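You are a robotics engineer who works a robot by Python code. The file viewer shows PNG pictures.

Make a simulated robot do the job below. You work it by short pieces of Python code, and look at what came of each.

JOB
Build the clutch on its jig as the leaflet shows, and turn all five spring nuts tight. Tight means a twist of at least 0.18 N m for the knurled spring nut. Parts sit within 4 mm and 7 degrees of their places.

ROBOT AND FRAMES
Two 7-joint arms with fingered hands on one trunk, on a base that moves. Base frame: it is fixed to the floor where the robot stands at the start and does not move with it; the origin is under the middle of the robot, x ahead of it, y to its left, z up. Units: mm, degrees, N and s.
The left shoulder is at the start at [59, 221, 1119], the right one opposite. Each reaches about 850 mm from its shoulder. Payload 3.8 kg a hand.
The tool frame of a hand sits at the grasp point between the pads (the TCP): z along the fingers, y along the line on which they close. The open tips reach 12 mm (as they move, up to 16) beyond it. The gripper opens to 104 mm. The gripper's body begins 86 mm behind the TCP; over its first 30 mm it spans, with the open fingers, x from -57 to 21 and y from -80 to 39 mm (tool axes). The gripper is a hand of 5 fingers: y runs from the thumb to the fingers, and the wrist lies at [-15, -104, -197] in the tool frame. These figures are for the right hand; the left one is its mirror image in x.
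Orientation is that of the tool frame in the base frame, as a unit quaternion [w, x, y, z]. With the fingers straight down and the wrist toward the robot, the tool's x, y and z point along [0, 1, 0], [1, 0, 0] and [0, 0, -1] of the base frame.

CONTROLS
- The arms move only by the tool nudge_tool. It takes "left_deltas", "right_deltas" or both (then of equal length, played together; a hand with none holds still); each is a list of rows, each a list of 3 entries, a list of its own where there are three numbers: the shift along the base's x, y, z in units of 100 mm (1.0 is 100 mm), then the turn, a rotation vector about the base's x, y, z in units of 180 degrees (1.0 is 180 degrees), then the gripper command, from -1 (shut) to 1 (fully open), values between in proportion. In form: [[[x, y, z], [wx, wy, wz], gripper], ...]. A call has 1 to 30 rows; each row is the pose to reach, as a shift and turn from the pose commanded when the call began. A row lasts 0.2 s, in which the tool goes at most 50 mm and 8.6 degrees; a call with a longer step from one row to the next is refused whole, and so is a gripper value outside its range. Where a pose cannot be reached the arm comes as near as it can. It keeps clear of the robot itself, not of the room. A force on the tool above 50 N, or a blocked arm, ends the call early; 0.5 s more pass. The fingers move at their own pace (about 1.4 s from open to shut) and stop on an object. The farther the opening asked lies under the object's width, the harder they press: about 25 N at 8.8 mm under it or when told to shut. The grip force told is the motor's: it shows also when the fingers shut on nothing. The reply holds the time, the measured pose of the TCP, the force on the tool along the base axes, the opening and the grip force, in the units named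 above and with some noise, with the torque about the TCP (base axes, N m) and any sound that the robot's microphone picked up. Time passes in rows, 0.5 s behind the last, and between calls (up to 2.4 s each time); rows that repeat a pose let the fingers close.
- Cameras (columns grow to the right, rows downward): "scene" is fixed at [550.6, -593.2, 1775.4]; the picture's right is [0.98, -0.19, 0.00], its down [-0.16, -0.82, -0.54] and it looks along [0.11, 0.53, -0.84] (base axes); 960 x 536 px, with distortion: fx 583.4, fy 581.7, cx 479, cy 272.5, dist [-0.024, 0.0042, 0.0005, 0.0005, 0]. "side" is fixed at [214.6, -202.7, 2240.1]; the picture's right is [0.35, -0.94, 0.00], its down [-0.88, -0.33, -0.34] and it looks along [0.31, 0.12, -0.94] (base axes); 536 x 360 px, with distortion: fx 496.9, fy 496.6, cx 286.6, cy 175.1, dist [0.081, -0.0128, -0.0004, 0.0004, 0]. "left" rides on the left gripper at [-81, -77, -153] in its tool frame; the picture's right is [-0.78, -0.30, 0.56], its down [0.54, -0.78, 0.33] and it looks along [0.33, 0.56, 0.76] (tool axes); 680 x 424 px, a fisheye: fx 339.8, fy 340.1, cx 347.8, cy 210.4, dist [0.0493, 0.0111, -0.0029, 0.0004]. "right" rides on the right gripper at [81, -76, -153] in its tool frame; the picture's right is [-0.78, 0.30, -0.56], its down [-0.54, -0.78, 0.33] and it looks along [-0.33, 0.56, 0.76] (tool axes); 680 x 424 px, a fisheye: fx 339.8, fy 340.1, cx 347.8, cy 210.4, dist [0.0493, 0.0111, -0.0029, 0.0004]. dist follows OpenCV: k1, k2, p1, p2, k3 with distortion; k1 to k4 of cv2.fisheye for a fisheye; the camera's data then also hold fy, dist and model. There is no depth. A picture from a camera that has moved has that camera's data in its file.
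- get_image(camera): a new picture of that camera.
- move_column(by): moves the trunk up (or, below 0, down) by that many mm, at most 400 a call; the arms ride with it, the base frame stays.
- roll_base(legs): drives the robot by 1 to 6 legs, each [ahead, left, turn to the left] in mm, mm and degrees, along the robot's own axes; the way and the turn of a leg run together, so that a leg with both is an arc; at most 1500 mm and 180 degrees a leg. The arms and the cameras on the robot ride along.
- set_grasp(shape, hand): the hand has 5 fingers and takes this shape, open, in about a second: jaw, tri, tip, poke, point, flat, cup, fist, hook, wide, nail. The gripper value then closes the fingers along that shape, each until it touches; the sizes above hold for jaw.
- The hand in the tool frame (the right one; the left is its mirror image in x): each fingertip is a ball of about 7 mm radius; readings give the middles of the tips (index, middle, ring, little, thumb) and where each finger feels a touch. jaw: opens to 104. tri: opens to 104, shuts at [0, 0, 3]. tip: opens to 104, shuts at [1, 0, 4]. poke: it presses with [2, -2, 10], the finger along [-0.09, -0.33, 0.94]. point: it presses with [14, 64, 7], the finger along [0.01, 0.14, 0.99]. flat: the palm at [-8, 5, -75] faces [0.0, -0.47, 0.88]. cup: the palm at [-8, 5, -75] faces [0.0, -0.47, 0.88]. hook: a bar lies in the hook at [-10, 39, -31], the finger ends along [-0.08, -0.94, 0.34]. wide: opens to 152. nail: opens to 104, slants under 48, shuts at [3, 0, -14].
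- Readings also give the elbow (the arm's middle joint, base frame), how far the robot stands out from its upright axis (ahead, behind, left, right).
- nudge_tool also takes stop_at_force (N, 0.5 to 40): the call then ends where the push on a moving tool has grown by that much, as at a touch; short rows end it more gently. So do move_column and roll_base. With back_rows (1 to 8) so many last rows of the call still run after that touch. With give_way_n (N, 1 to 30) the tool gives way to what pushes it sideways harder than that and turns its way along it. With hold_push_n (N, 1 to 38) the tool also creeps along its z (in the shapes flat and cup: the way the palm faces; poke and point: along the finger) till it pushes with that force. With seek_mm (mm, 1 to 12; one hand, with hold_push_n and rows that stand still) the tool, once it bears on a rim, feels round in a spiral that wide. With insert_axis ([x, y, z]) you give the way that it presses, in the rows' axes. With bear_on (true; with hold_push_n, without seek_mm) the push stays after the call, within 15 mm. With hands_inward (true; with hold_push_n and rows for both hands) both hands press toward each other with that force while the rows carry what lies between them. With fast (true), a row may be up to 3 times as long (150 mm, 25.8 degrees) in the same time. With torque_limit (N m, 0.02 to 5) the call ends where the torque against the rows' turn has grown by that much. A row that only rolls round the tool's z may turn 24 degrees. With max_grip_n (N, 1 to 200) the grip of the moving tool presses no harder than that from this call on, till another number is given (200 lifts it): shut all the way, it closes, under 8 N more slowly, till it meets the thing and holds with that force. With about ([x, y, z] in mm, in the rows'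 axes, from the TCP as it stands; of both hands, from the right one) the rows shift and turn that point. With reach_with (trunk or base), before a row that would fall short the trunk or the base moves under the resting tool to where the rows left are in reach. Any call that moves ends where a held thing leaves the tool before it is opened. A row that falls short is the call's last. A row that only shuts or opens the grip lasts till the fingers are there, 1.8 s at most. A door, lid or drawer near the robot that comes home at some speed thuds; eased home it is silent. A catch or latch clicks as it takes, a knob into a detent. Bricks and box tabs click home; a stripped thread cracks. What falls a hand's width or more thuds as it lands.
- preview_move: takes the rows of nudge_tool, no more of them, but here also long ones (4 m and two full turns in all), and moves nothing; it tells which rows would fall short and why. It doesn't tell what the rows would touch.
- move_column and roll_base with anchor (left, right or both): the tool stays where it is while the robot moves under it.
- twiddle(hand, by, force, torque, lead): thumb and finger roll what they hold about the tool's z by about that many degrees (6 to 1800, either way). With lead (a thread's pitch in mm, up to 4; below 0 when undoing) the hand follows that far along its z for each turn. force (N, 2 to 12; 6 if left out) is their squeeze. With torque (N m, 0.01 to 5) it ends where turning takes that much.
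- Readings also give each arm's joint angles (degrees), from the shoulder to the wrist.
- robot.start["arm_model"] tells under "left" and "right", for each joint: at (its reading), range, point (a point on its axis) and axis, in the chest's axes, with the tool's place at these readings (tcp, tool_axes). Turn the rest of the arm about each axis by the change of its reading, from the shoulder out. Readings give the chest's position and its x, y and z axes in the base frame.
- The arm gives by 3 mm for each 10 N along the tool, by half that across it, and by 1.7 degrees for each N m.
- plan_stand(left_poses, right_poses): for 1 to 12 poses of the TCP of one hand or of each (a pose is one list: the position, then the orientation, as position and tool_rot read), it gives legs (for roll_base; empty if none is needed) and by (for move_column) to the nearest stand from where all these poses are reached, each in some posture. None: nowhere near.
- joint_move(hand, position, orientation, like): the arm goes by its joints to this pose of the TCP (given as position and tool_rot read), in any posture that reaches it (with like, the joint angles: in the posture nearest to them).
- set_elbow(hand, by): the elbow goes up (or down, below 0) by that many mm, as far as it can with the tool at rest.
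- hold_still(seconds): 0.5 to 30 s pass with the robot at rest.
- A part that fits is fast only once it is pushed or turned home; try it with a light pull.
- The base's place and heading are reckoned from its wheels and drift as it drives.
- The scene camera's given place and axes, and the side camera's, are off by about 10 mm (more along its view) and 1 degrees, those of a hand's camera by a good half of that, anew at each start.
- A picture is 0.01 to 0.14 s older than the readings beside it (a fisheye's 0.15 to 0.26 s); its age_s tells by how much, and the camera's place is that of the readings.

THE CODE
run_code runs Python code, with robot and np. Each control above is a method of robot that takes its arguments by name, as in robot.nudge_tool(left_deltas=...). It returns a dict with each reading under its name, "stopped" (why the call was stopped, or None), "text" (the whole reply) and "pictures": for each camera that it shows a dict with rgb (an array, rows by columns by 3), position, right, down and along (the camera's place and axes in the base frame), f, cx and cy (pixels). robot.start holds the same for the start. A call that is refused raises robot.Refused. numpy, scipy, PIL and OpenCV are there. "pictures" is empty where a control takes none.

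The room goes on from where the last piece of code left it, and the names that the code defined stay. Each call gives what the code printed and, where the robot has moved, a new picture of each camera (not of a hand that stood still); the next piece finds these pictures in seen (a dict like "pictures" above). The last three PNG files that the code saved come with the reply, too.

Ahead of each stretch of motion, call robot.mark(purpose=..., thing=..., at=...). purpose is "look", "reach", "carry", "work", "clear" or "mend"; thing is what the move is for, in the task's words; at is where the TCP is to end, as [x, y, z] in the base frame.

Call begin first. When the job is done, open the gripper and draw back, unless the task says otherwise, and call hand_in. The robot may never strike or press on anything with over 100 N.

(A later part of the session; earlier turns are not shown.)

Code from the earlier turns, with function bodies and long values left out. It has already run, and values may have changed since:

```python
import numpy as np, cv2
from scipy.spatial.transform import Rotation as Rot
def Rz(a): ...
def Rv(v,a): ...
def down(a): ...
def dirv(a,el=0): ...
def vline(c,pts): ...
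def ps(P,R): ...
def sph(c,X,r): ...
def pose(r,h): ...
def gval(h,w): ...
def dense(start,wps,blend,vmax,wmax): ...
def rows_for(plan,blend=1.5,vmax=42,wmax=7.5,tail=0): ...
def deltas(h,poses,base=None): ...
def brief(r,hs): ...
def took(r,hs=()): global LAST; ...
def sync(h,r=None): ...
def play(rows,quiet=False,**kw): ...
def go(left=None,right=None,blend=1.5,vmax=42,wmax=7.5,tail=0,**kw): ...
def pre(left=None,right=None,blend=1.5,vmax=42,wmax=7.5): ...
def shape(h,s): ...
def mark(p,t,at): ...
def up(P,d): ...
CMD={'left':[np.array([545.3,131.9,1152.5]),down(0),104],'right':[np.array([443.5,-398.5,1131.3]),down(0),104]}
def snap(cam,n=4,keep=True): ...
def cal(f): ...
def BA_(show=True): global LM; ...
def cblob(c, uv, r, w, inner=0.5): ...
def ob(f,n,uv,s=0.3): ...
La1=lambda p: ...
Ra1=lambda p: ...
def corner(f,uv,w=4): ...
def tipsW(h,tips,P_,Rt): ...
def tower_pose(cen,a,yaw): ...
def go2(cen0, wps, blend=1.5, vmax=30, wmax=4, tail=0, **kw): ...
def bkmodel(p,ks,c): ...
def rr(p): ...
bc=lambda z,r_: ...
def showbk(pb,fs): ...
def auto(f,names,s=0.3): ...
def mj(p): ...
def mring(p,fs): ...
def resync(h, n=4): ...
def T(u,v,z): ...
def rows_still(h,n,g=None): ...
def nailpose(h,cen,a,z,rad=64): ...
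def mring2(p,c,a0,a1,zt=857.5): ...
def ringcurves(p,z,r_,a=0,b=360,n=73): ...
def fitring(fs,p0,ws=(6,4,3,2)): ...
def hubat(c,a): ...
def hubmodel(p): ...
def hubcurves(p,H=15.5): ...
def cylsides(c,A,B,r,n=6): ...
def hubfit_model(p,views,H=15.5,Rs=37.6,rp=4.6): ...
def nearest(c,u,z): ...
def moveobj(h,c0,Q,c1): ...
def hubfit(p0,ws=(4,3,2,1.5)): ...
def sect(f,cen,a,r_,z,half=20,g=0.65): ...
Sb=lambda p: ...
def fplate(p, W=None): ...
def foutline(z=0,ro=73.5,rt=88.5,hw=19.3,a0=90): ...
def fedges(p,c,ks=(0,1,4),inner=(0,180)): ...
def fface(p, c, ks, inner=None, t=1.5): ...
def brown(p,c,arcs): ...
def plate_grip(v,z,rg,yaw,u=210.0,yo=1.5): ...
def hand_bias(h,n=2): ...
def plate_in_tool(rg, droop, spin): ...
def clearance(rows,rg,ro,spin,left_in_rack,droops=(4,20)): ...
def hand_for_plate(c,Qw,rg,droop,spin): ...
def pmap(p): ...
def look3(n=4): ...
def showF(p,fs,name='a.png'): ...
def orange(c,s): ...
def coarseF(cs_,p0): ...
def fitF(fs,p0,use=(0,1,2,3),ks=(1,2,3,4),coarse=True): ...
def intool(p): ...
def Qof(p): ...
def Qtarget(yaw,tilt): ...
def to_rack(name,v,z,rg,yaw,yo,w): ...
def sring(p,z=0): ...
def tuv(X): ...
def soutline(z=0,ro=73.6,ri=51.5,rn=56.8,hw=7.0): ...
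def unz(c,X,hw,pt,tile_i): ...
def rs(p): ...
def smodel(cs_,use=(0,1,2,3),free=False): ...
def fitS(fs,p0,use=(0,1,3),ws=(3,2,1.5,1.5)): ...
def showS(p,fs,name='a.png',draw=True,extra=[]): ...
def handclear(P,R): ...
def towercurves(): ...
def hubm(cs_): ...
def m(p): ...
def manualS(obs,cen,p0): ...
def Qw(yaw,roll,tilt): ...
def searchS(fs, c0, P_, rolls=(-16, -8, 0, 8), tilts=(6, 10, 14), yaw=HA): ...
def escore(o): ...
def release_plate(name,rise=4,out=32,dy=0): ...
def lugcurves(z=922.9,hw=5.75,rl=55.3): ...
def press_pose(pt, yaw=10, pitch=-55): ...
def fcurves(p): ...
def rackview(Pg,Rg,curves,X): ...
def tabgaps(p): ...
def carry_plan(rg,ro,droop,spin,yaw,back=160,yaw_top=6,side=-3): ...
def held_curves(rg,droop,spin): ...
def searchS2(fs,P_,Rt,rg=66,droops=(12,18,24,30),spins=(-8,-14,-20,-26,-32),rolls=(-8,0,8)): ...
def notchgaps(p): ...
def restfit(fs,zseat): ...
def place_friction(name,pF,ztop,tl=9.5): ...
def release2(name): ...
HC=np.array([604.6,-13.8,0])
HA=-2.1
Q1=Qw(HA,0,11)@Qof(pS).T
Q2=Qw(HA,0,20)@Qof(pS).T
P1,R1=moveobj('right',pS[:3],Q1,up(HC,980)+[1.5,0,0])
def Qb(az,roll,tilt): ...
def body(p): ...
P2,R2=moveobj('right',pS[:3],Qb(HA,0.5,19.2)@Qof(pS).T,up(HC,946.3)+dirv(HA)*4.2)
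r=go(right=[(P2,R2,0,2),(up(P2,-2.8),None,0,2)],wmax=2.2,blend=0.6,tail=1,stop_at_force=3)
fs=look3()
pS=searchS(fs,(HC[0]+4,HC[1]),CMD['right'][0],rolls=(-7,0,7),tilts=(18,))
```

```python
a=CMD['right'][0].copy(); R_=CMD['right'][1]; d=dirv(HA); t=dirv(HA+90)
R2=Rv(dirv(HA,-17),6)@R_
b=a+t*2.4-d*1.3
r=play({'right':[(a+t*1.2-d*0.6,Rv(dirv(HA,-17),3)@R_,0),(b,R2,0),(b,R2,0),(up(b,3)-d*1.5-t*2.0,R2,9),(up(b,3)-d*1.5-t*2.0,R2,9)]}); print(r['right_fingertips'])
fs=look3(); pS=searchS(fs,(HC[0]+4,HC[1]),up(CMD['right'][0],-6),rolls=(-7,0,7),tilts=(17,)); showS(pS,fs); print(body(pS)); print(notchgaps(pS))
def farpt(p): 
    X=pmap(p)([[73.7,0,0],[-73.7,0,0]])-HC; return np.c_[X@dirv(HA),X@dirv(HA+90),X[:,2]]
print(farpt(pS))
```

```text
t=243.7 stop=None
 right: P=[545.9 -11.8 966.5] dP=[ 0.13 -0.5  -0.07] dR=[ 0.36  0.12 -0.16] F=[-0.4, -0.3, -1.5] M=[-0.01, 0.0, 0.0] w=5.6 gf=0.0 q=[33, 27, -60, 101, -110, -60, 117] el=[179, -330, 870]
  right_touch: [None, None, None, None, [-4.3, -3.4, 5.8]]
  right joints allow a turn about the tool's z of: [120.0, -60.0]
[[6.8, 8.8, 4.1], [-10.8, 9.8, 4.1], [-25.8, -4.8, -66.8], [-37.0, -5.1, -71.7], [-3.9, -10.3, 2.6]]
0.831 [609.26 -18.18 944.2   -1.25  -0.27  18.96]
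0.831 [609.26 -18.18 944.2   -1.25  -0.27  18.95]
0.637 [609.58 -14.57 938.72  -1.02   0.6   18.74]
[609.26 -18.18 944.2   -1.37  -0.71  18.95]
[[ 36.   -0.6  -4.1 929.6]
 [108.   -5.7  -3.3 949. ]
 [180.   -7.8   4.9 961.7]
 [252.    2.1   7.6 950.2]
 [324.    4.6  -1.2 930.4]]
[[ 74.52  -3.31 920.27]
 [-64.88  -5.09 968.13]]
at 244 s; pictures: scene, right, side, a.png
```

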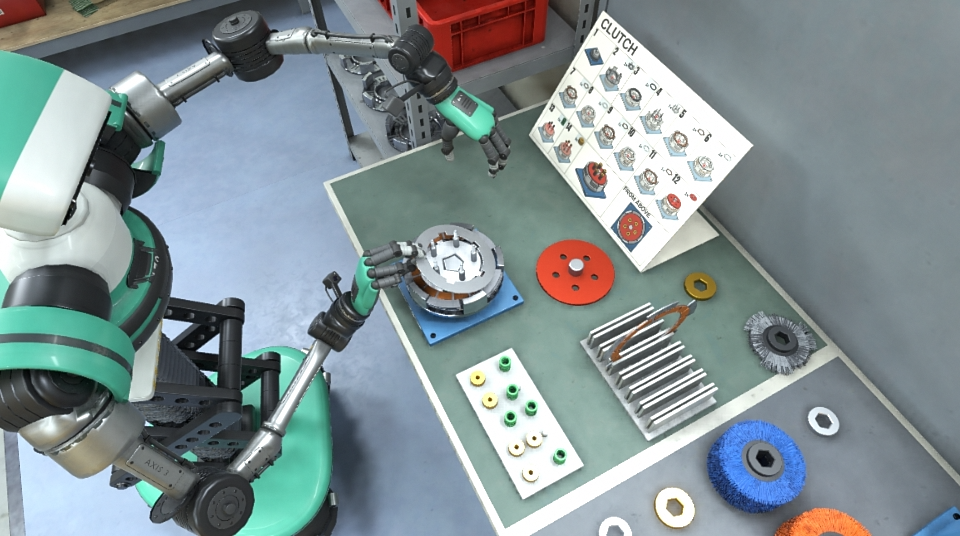

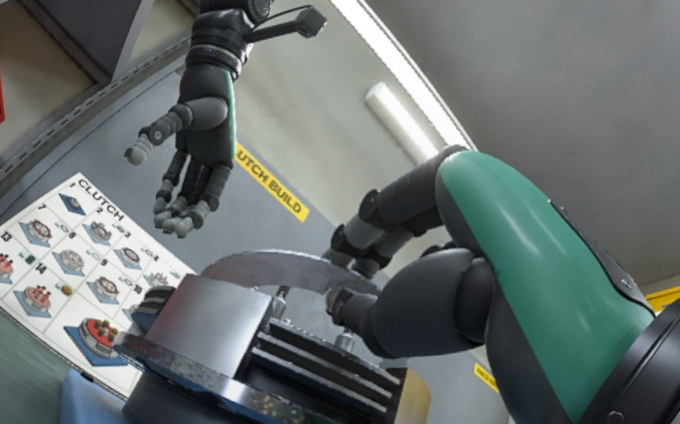

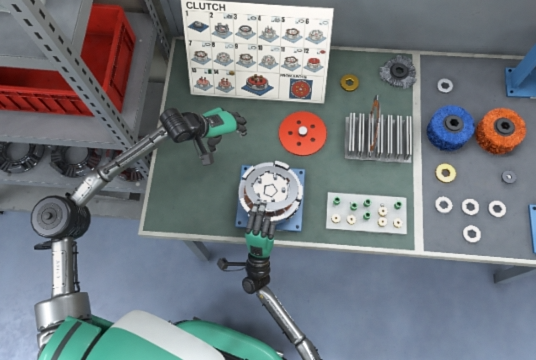

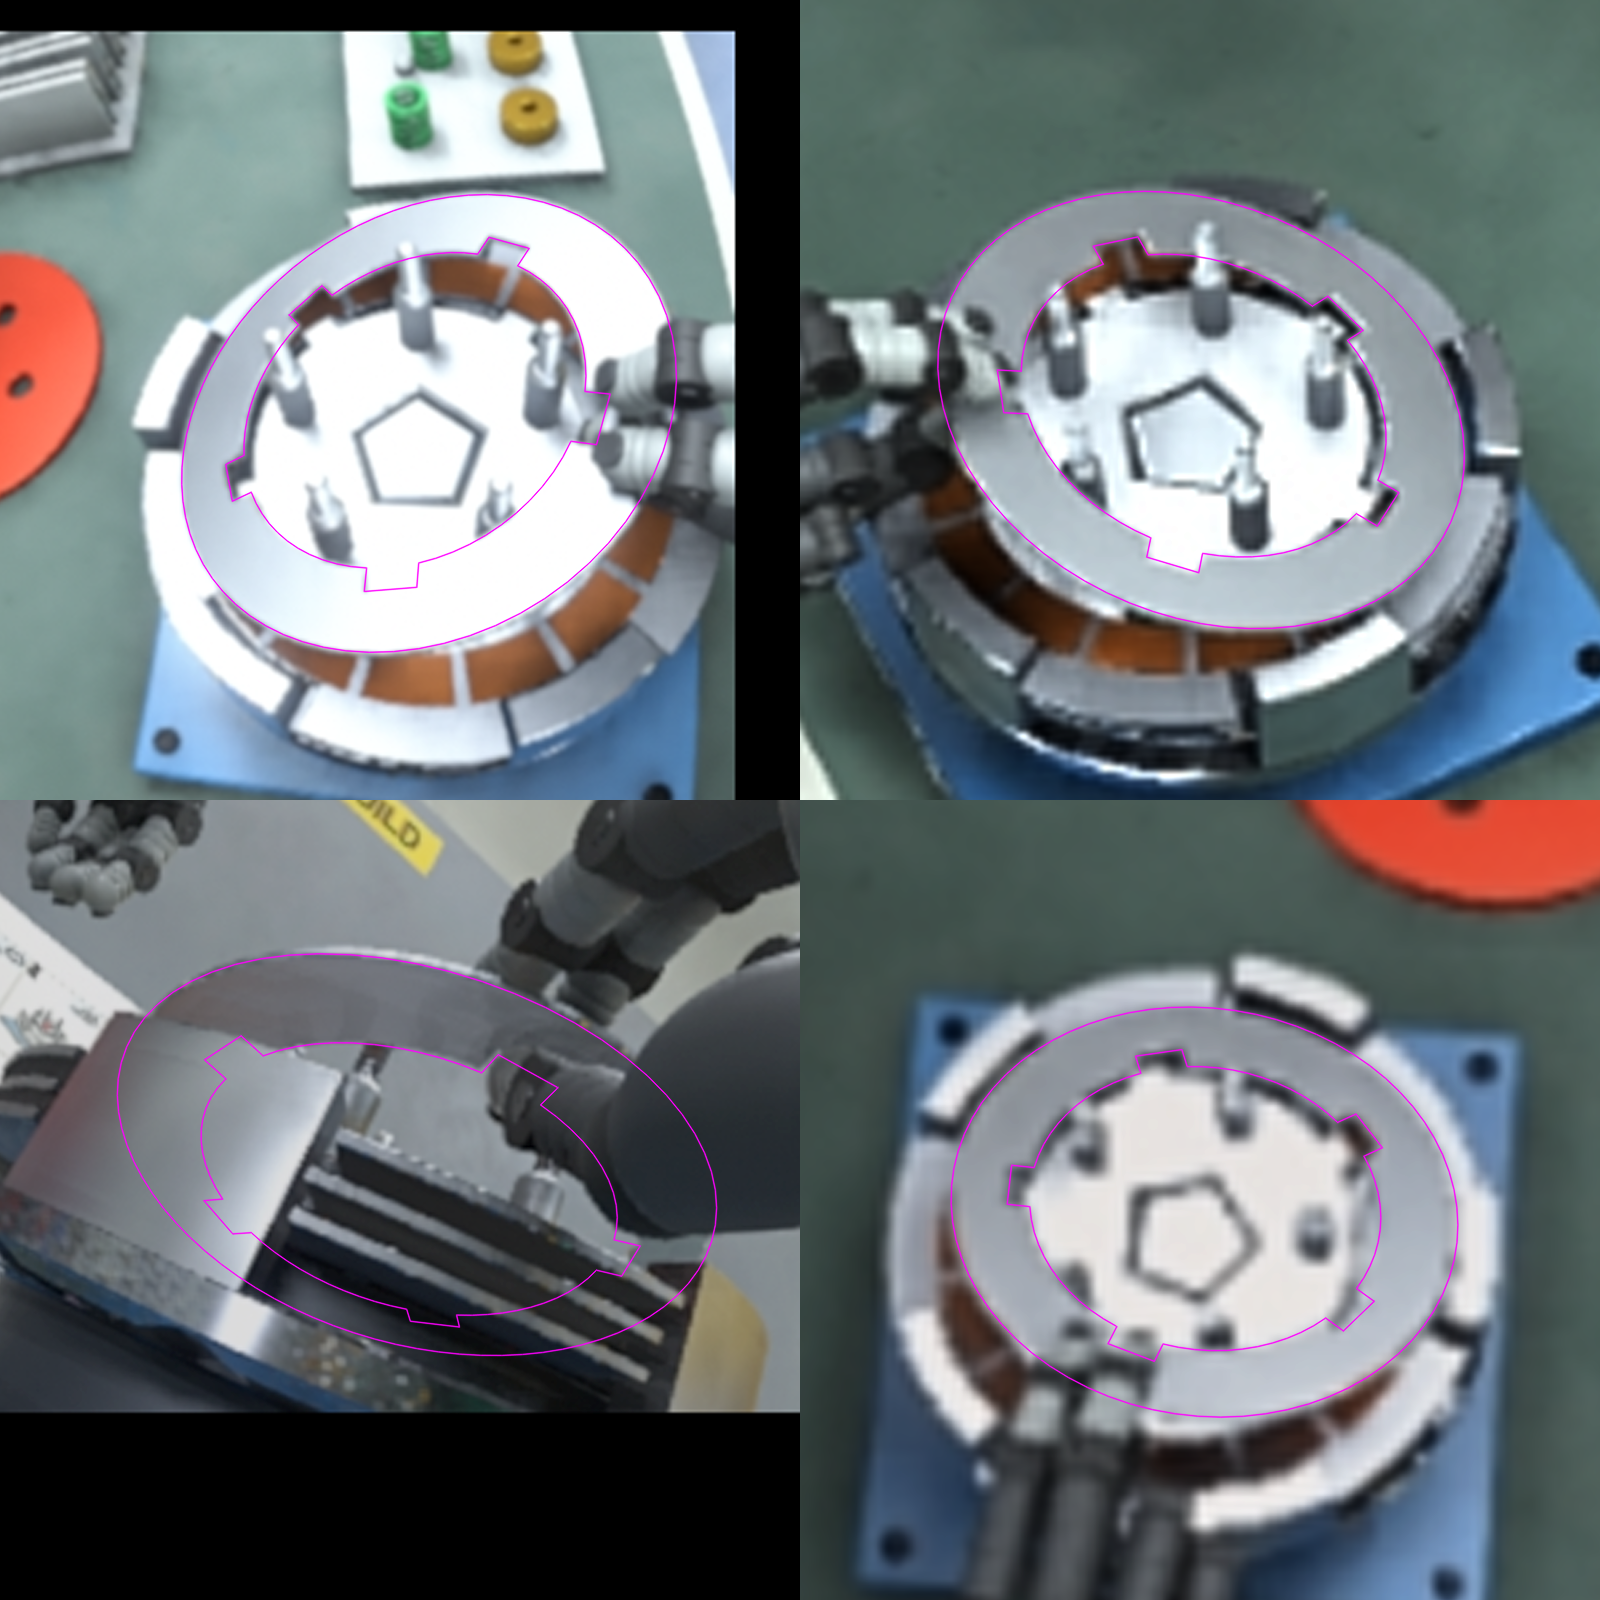

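```python
a=CMD['right'][0].copy(); R_=CMD['right'][1]
mark('mend','third steel plate',a+t*3)
r=play({'right':[(up(a,-1)+t*1.5,R_,0),(up(a,-2)+t*2.5,R_,0),(up(a,-2)+t*2.5,R_,0)]},max_grip_n=10); print(r['right_fingertips'])
fs=look3(); pS=searchS(fs,(HC[0]+4,HC[1]-2),up(CMD['right'][0],-1),rolls=(-7,0,7),tilts=(19,)); showS(pS,fs); print(body(pS)); print(farpt(pS))
```

```text
t=244.8 stop=None
 right: P=[544.8  -8.3 964.8] dP=[-1.06  0.5   0.23] dR=[ 0.3   0.18 -0.11] F=[0.4, -0.6, -0.5] M=[0.01, 0.04, 0.03] w=3.3 gf=9.2 q=[33, 27, -61, 101, -110, -60, 117] el=[178, -329, 872]
  right_touch: [[9.3, 1.1, 1.7], [-8.3, -0.7, 0.4], None, None, [0.3, -4.0, 4.0]]
  right joints allow a turn about the tool's z of: [120.0, -60.0]
[[9.4, 6.0, 4.0], [-9.2, 4.3, 3.2], [-24.7, -6.9, -60.2], [-35.5, -7.1, -65.1], [1.6, -9.5, 1.4]]
0.854 [609.41 -14.84 942.29  -4.34   0.44  17.6 ]
0.854 [609.41 -14.84 942.29  -4.34   0.44  17.6 ]
0.854 [609.41 -14.84 942.29  -4.34   0.44  17.6 ]
[609.41 -14.84 942.29  -4.49  -0.92  17.58]
[[ 75.04  -3.79 920.02]
 [-65.35   2.06 964.56]]
at 245 s; pictures: scene, side, a.png
```

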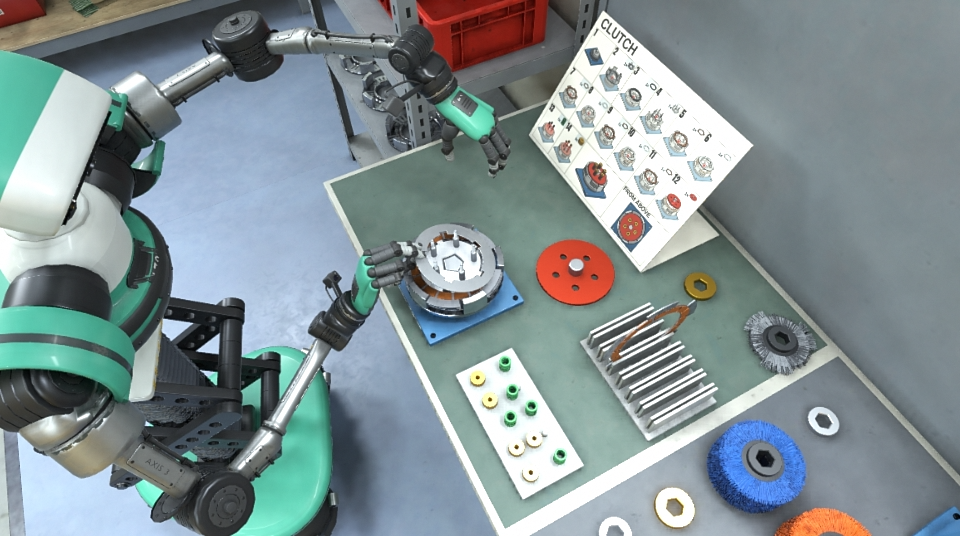

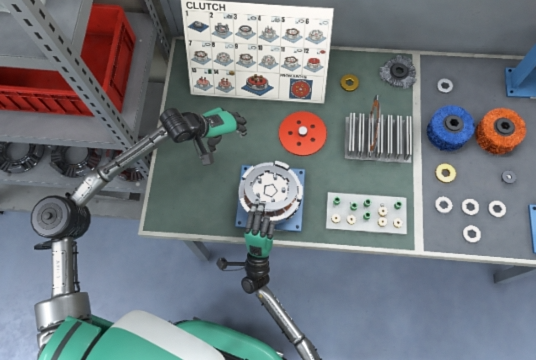

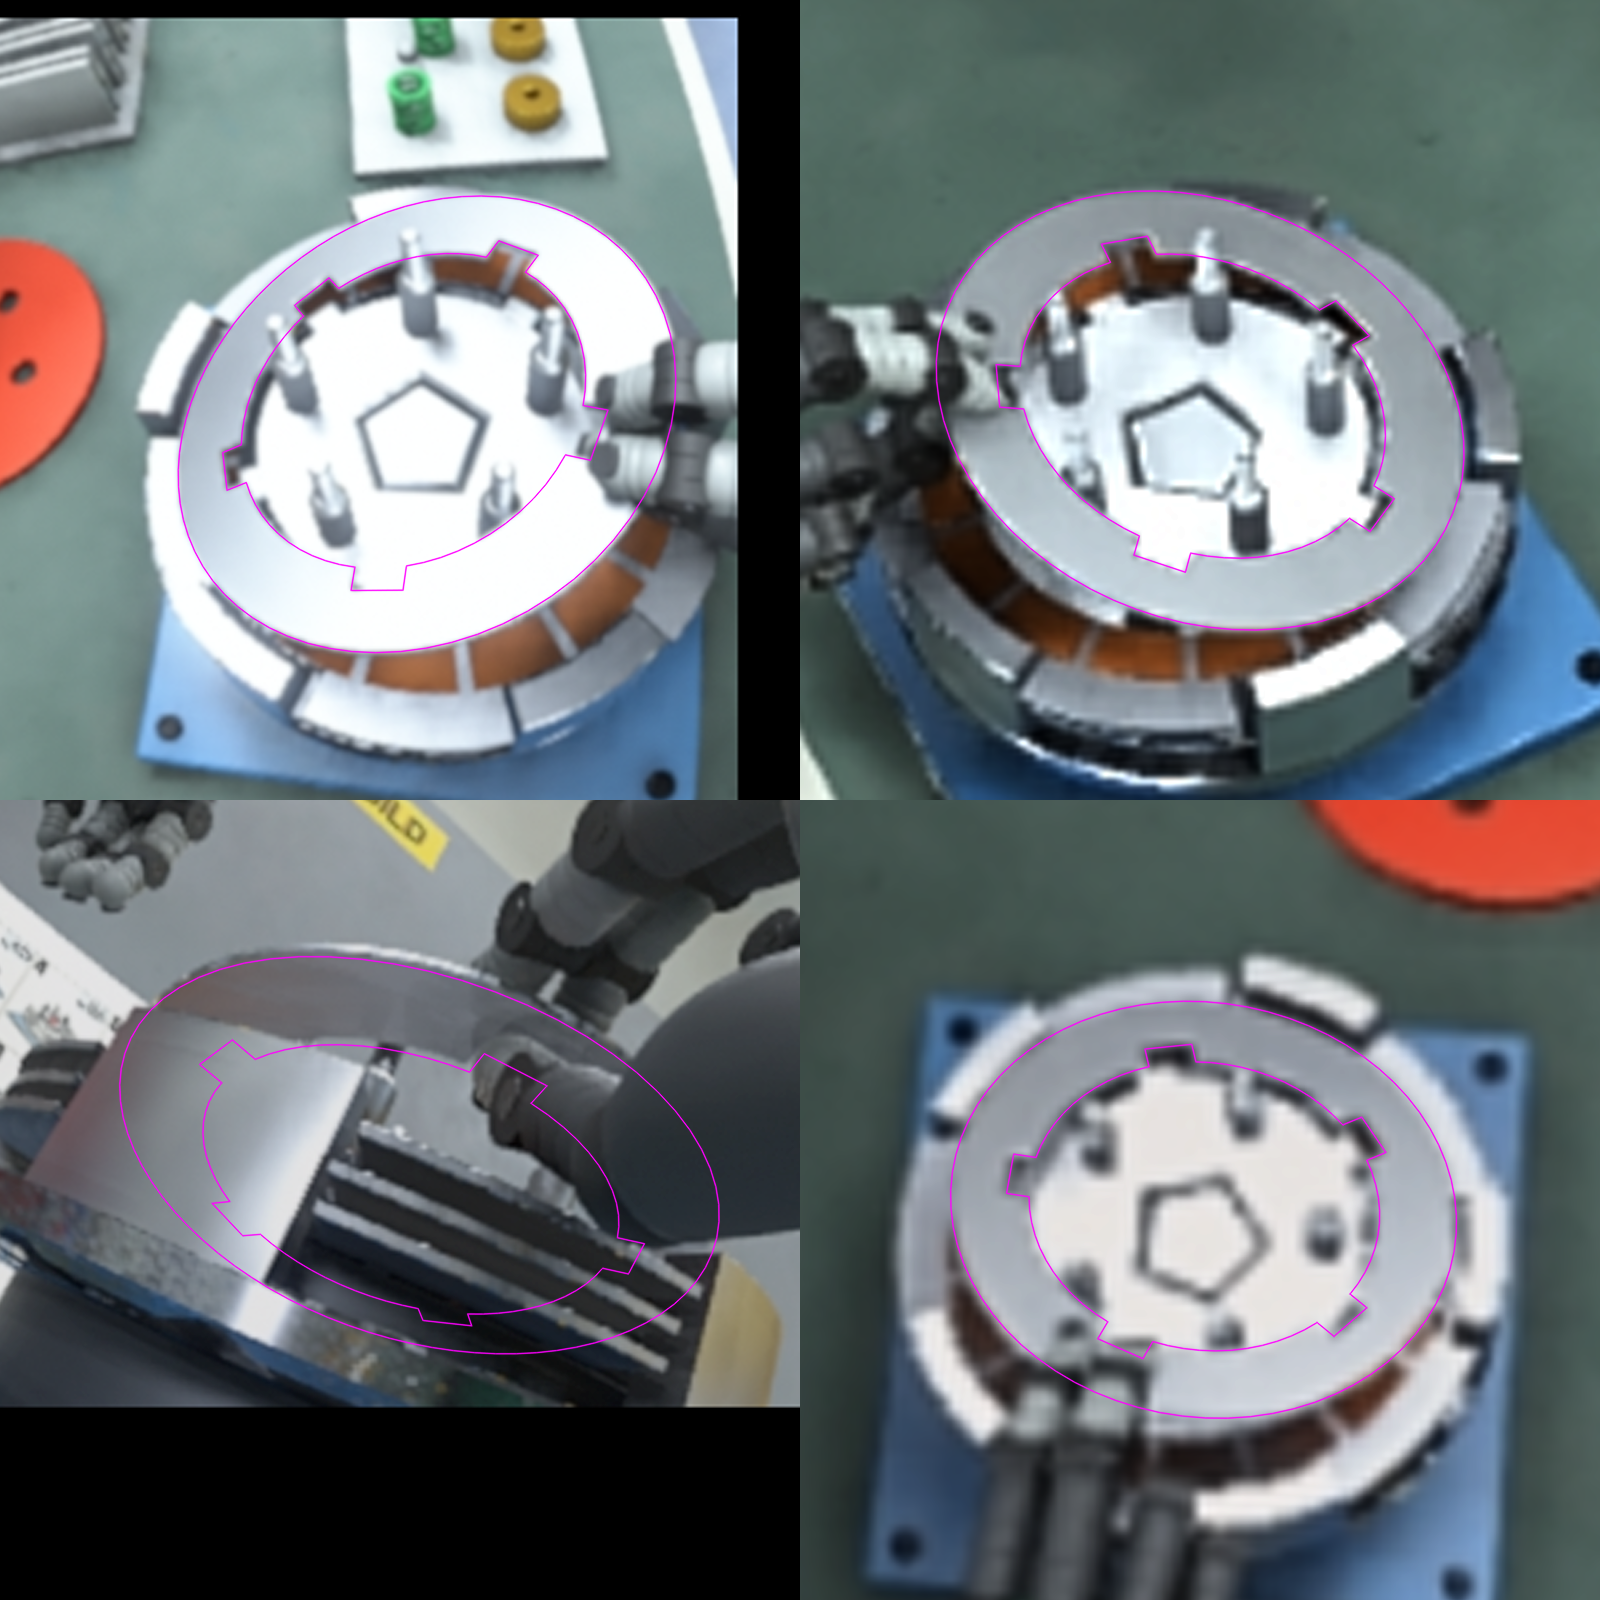

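```python
c0=pS[:3].copy()
Pa,Ra_=moveobj('right',c0,Rz(1.7),c0-d*6+t*0.5); Pb,Rb_=moveobj('right',c0,Rz(2.9),c0-d*0.8+t*0.85)
r=go(right=[(Pa,Ra_,0,2.5),(Pb,Rb_,0,2.5)],blend=0.3,tail=1); print(r['right_fingertips'])
fs=look3(); pS=searchS(fs,(HC[0]+4,HC[1]),up(CMD['right'][0],-2),rolls=(-7,0,7),tilts=(18,)); showS(pS,fs); print(body(pS)); print(farpt(pS))
```

```text
t=246.2 stop=None
 right: P=[544.9 -12.9 964.9] dP=[ 0.03 -1.75  0.33] dR=[0.3  0.44 0.22] F=[0.3, -0.4, -0.1] M=[0.02, 0.01, 0.03] w=1.4 gf=10.3 q=[34, 29, -61, 102, -110, -59, 120] el=[181, -340, 873]
  right_touch: [[8.6, 0.8, 1.4], [-9.2, -1.4, 0.4], None, None, [-0.7, -3.6, 4.3]]
  right joints allow a turn about the tool's z of: [130.0, -70.0]
[[9.0, 5.1, 3.1], [-9.2, 4.3, 3.2], [-25.2, -5.1, -65.9], [-36.3, -5.4, -70.8], [-0.6, -9.3, 3.4]]
0.83 [608.16 -13.77 943.05  -1.03  -3.28  17.18]
0.83 [608.16 -13.77 943.05  -1.03  -3.28  17.18]
0.83 [608.16 -13.77 943.05  -1.03  -3.28  17.18]
[608.16 -13.77 943.05  -1.58  -3.7   17.1 ]
[[ 73.99   0.79 921.37]
 [-66.88  -0.48 964.72]]
at 246 s; pictures: scene, side, a.png
```

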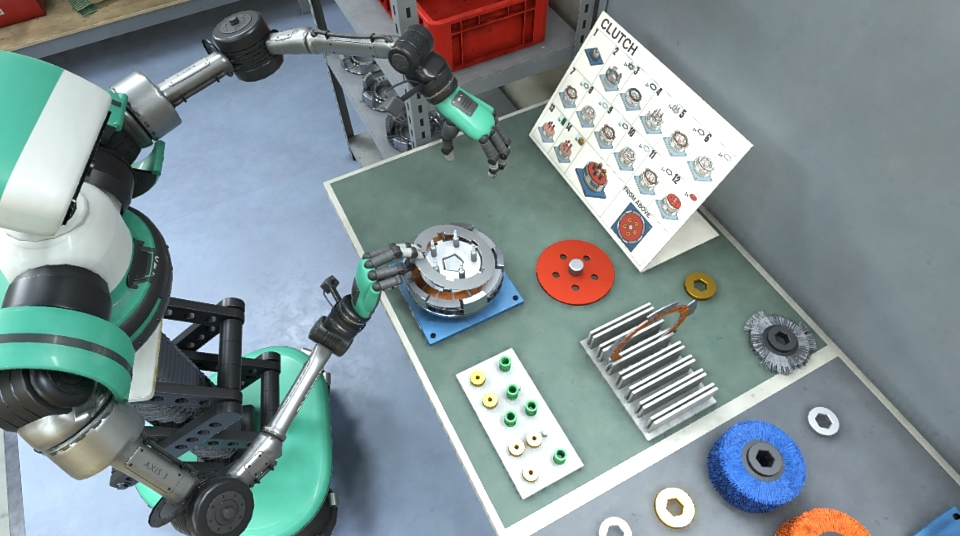

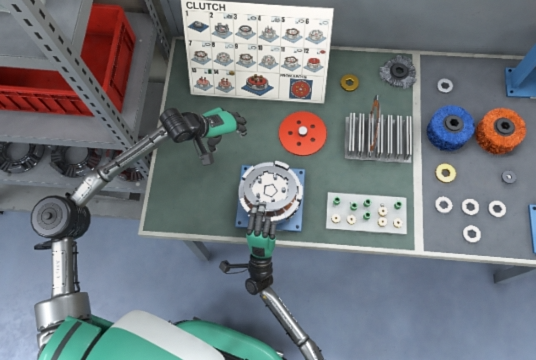

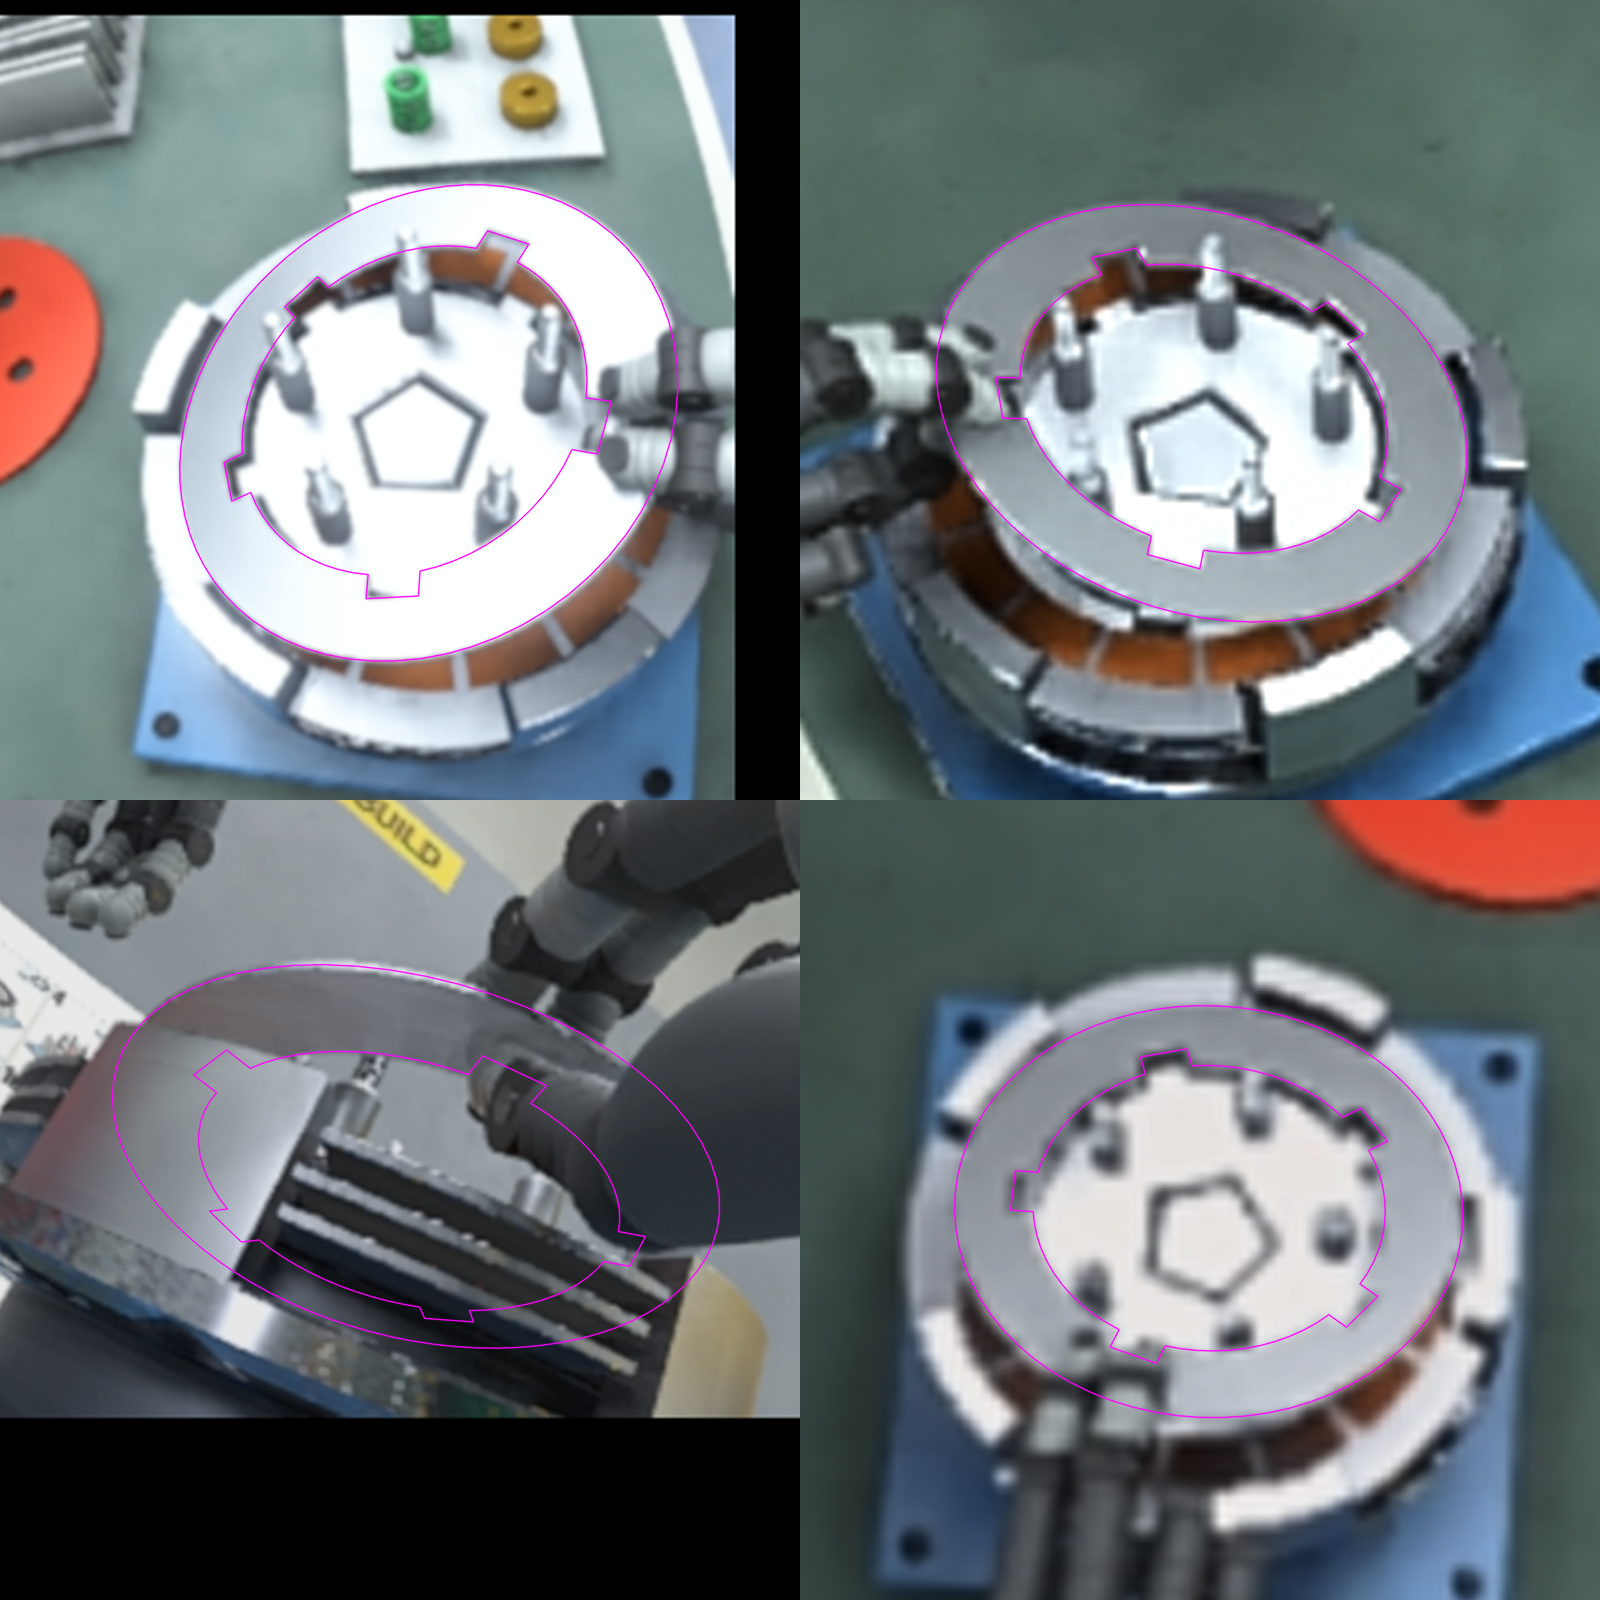

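```python
CMD['right'][0]=CMD['right'][0]+np.array([0,-0.9,0.2])
mark('carry','third steel plate',up(HC,941)-d*62)
def swing(pS,steps,far_t=None,near_t=0.0,ballc=(0,-2,3.2)):
    P0,R0=CMD['right'][:2]; G=P0+R0@np.array(ballc); F=pmap(pS)([[73.7,0,0]])[0]; v=G-F
    th0=body(pS)[5]; psi0=np.degrees(np.arcsin(R0[2,2])); fp=farpt(pS); out=[]
    for i,(th,psi) in enumerate(steps):
        k=(i+1)/len(steps); G1=F+Rv(t,th-th0)@v+t*(near_t-fp[1,1])*k; R1=Rv(t,psi0-psi)@R0
        out.append((G1-R1@np.array(ballc),R1,CMD['right'][2],4))
    return out
w=swing(pS,[(15.5,-3),(12.5,-12),(8.5,-25)])
for x in w: print(x[0],np.degrees(np.arcsin(x[1][2,2])))
r=go(right=w,wmax=4,blend=1.0,tail=1,stop_at_force=3.5); print(r['right_fingertips'])
fs=look3(); pS=searchS(fs,(HC[0]+1,HC[1]),up(CMD['right'][0],-2),rolls=(-5,0,5),tilts=(8.5,11)); showS(pS,fs); print(body(pS)); print(farpt(pS)); print(notchgaps(pS))
```

```text
[544.06 -11.86 961.63] -2.762971310785027
[542.63 -11.65 955.15] -11.532300785248372
[541.44 -11.45 946.31] -24.16859805846864
t=248.7 stop=None
 right: P=[541.  -10.8 945.4] dP=[-0.44  0.65 -0.91] dR=[ 0.27 -0.11  0.19] F=[-0.9, 0.1, 0.2] M=[-0.01, -0.03, 0.0] w=0.6 gf=10.0 q=[26, 29, -51, 121, -62, -48, 82] el=[153, -342, 861]
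  right_touch: [[8.2, -1.7, 4.7], [-9.1, -2.3, 4.1], None, None, [-1.0, -4.2, 1.0]]
  right joints allow a turn about the tool's z of: [80.0, -130.0]
[[8.0, 3.0, 2.6], [-9.0, 2.3, 2.1], [-25.2, -5.1, -65.9], [-36.3, -5.4, -70.8], [-0.1, -10.3, 4.3]]
0.765 [604.87 -13.06 931.27  -1.41  -0.03   7.33]
0.765 [604.87 -13.06 931.27  -1.41  -0.03   7.33]
0.765 [604.87 -13.06 931.27  -1.41  -0.03   7.33]
[604.87 -13.06 931.27  -1.43  -0.22   7.32]
[[ 73.34   1.61 921.87]
 [-72.85  -0.11 940.66]]
[[ 36.    0.3   1.3 925.6]
 [108.    0.6   0.1 933.2]
 [180.   -0.7  -0.1 938.2]
 [252.   -0.8   0.8 933.6]
 [324.   -0.5   1.2 925.8]]
at 249 s; pictures: scene, right, side, a.png
```

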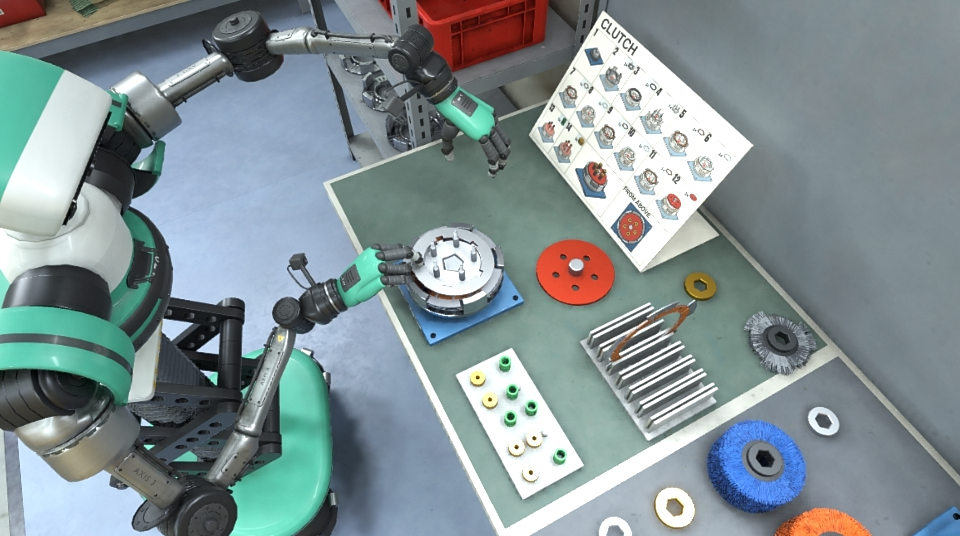

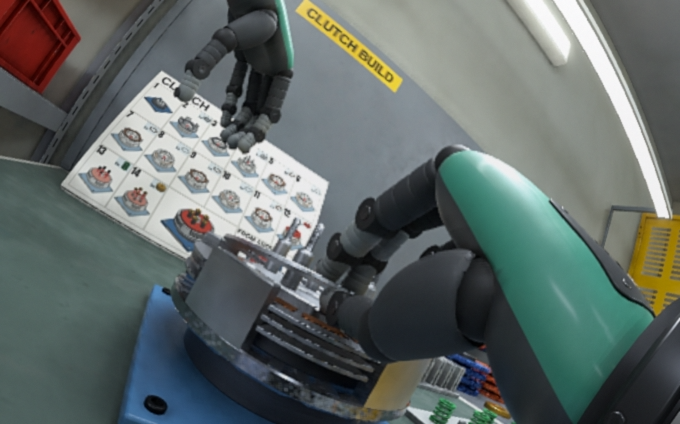

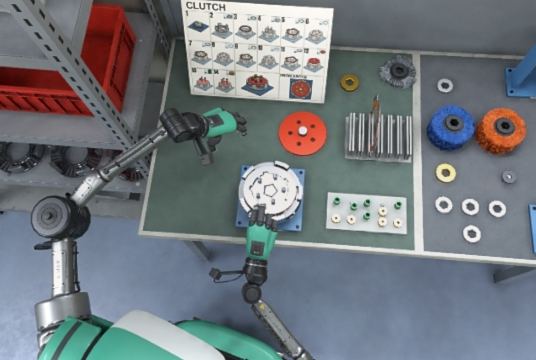

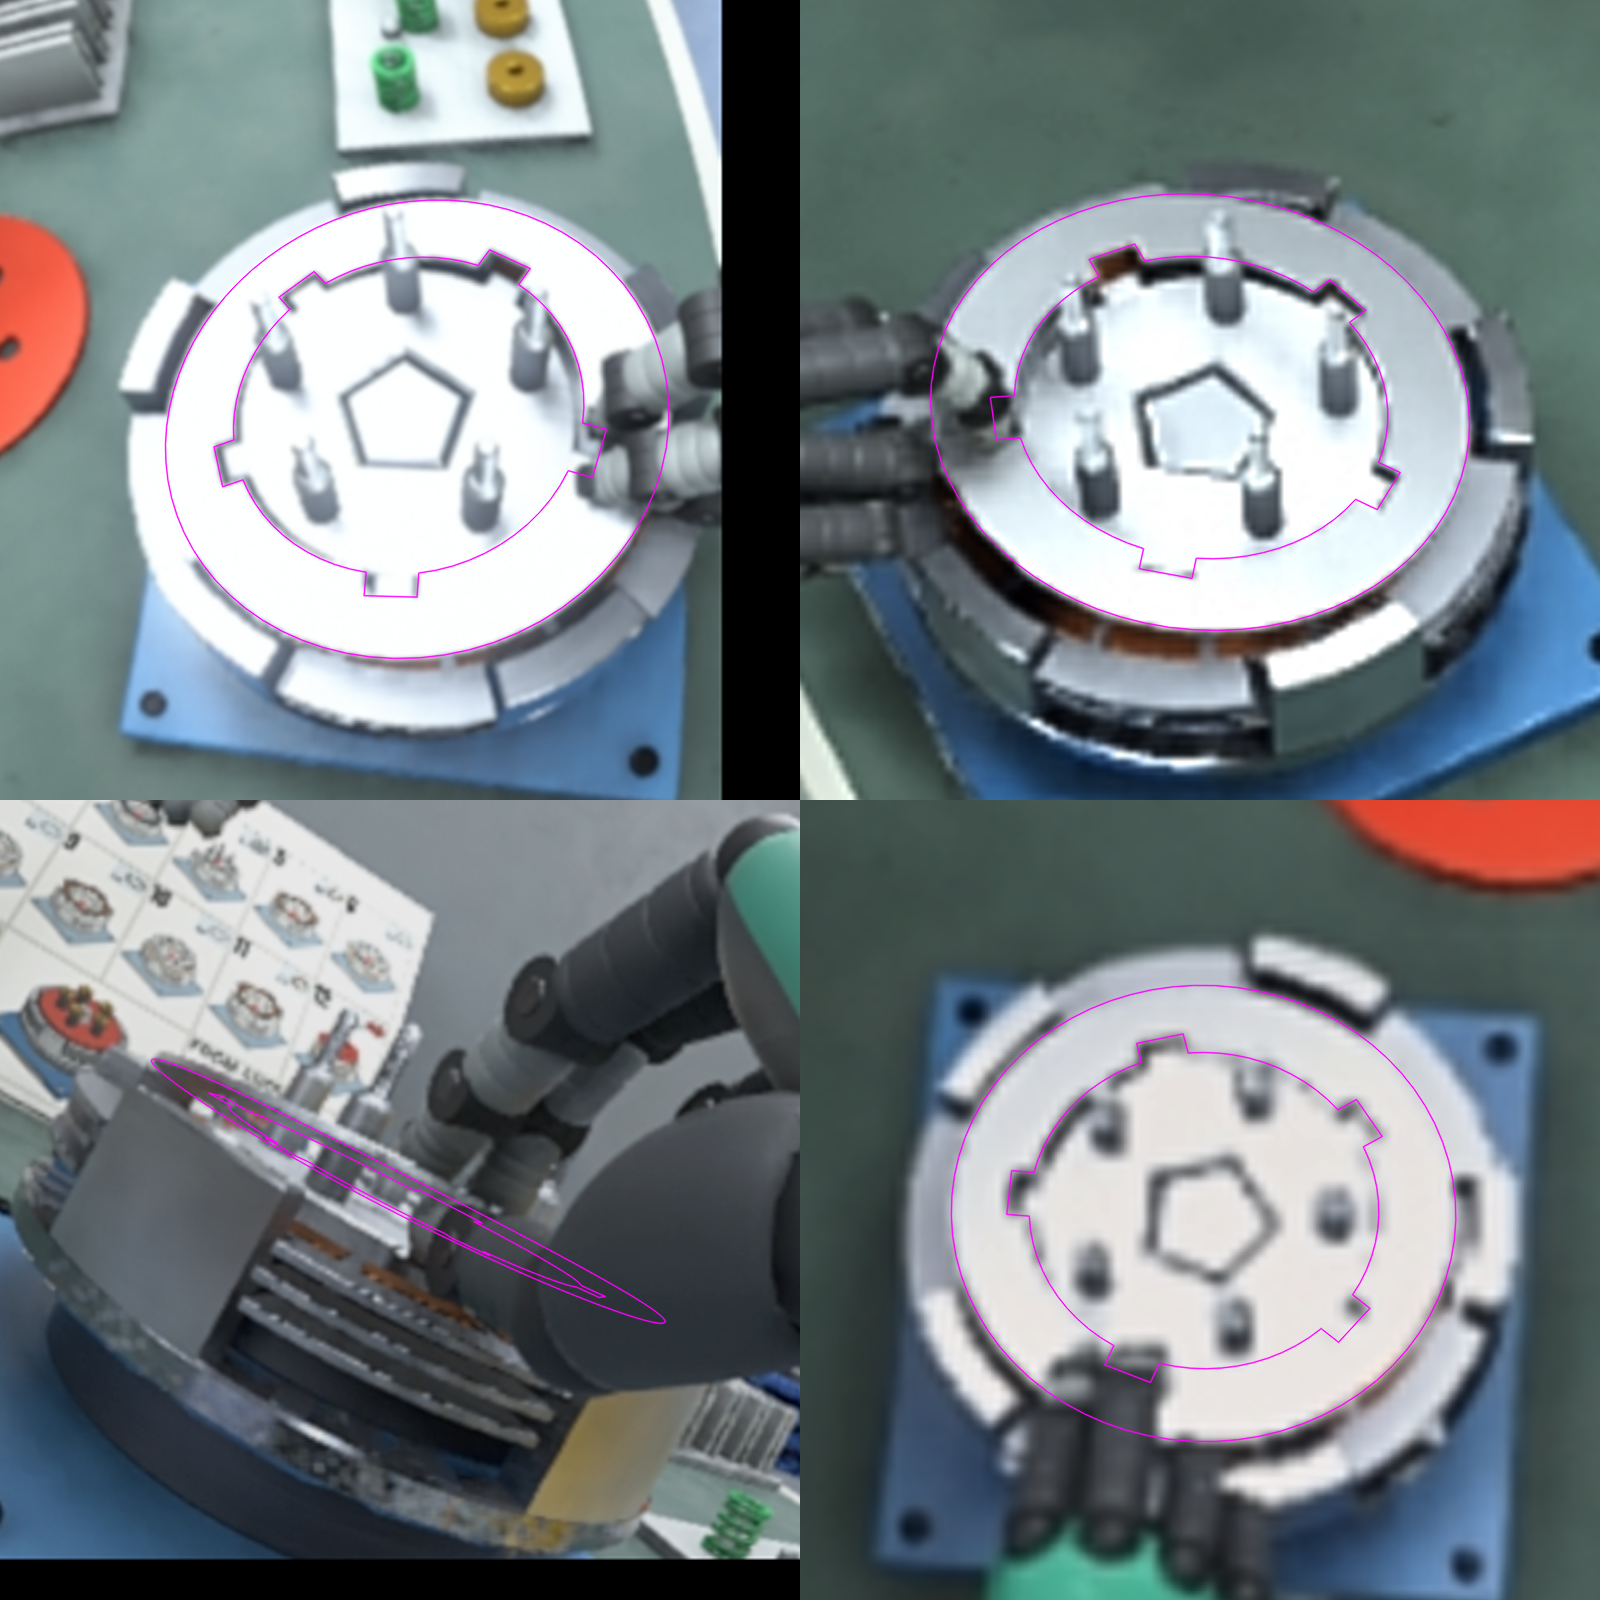

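```python
c0=pS[:3].copy(); F=pmap(pS)([[73.7,0,0]])[0]
Pa,Ra_=moveobj('right',c0,Rz(-0.55),c0+d*2.2-t*0.6); Pb,Rb_=moveobj('right',c0,Rz(-0.7),c0+d*0.9-t*0.8)
r=go(right=[(up(Pa,-0.5),Ra_,0,1.5),(up(Pb,-2.8),Rb_,0,1.5)],blend=0.3,tail=1,stop_at_force=3); print(r['right_fingertips'])
fs=look3(); pS=searchS(fs,(HC[0]+1,HC[1]),up(CMD['right'][0],-7),rolls=(-3,0,3),tilts=(6.5,)); showS(pS,fs); print(body(pS)); print(farpt(pS)); print(notchgaps(pS))
```

```text
t=250.1 stop=None
 right: P=[542.8 -11.4 942.8] dP=[ 0.47  0.1  -0.71] dR=[ 0.17  0.09 -0.04] F=[0.3, -0.3, -0.2] M=[-0.02, -0.05, 0.01] w=1.6 gf=10.3 q=[26, 28, -51, 121, -62, -48, 82] el=[152, -336, 860]
  right_touch: [[7.3, -2.6, 4.4], [-8.9, -2.4, 4.7], None, None, [0.2, -5.0, 1.0]]
  right joints allow a turn about the tool's z of: [70.0, -140.0]
[[8.0, 3.0, 2.6], [-9.0, 2.3, 2.1], [-25.2, -5.1, -65.9], [-36.3, -5.4, -70.8], [-0.1, -10.3, 4.3]]
0.797 [606.14 -13.37 930.03  -1.68   0.3    6.55]
0.797 [606.14 -13.37 930.03  -1.68   0.3    6.55]
0.797 [606.14 -13.37 930.03  -1.68   0.3    6.55]
[606.14 -13.37 930.03  -1.67   0.11   6.56]
[[ 74.74   1.04 921.61]
 [-71.69  -0.06 938.45]]
[[ 36.    1.3   0.1 925.1]
 [108.   -0.   -1.3 932. ]
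 [180.   -1.9  -0.1 936.2]
 [252.   -1.    1.8 931.8]
 [324.    0.7   1.5 925. ]]
at 250 s; pictures: scene, side, a.png
```

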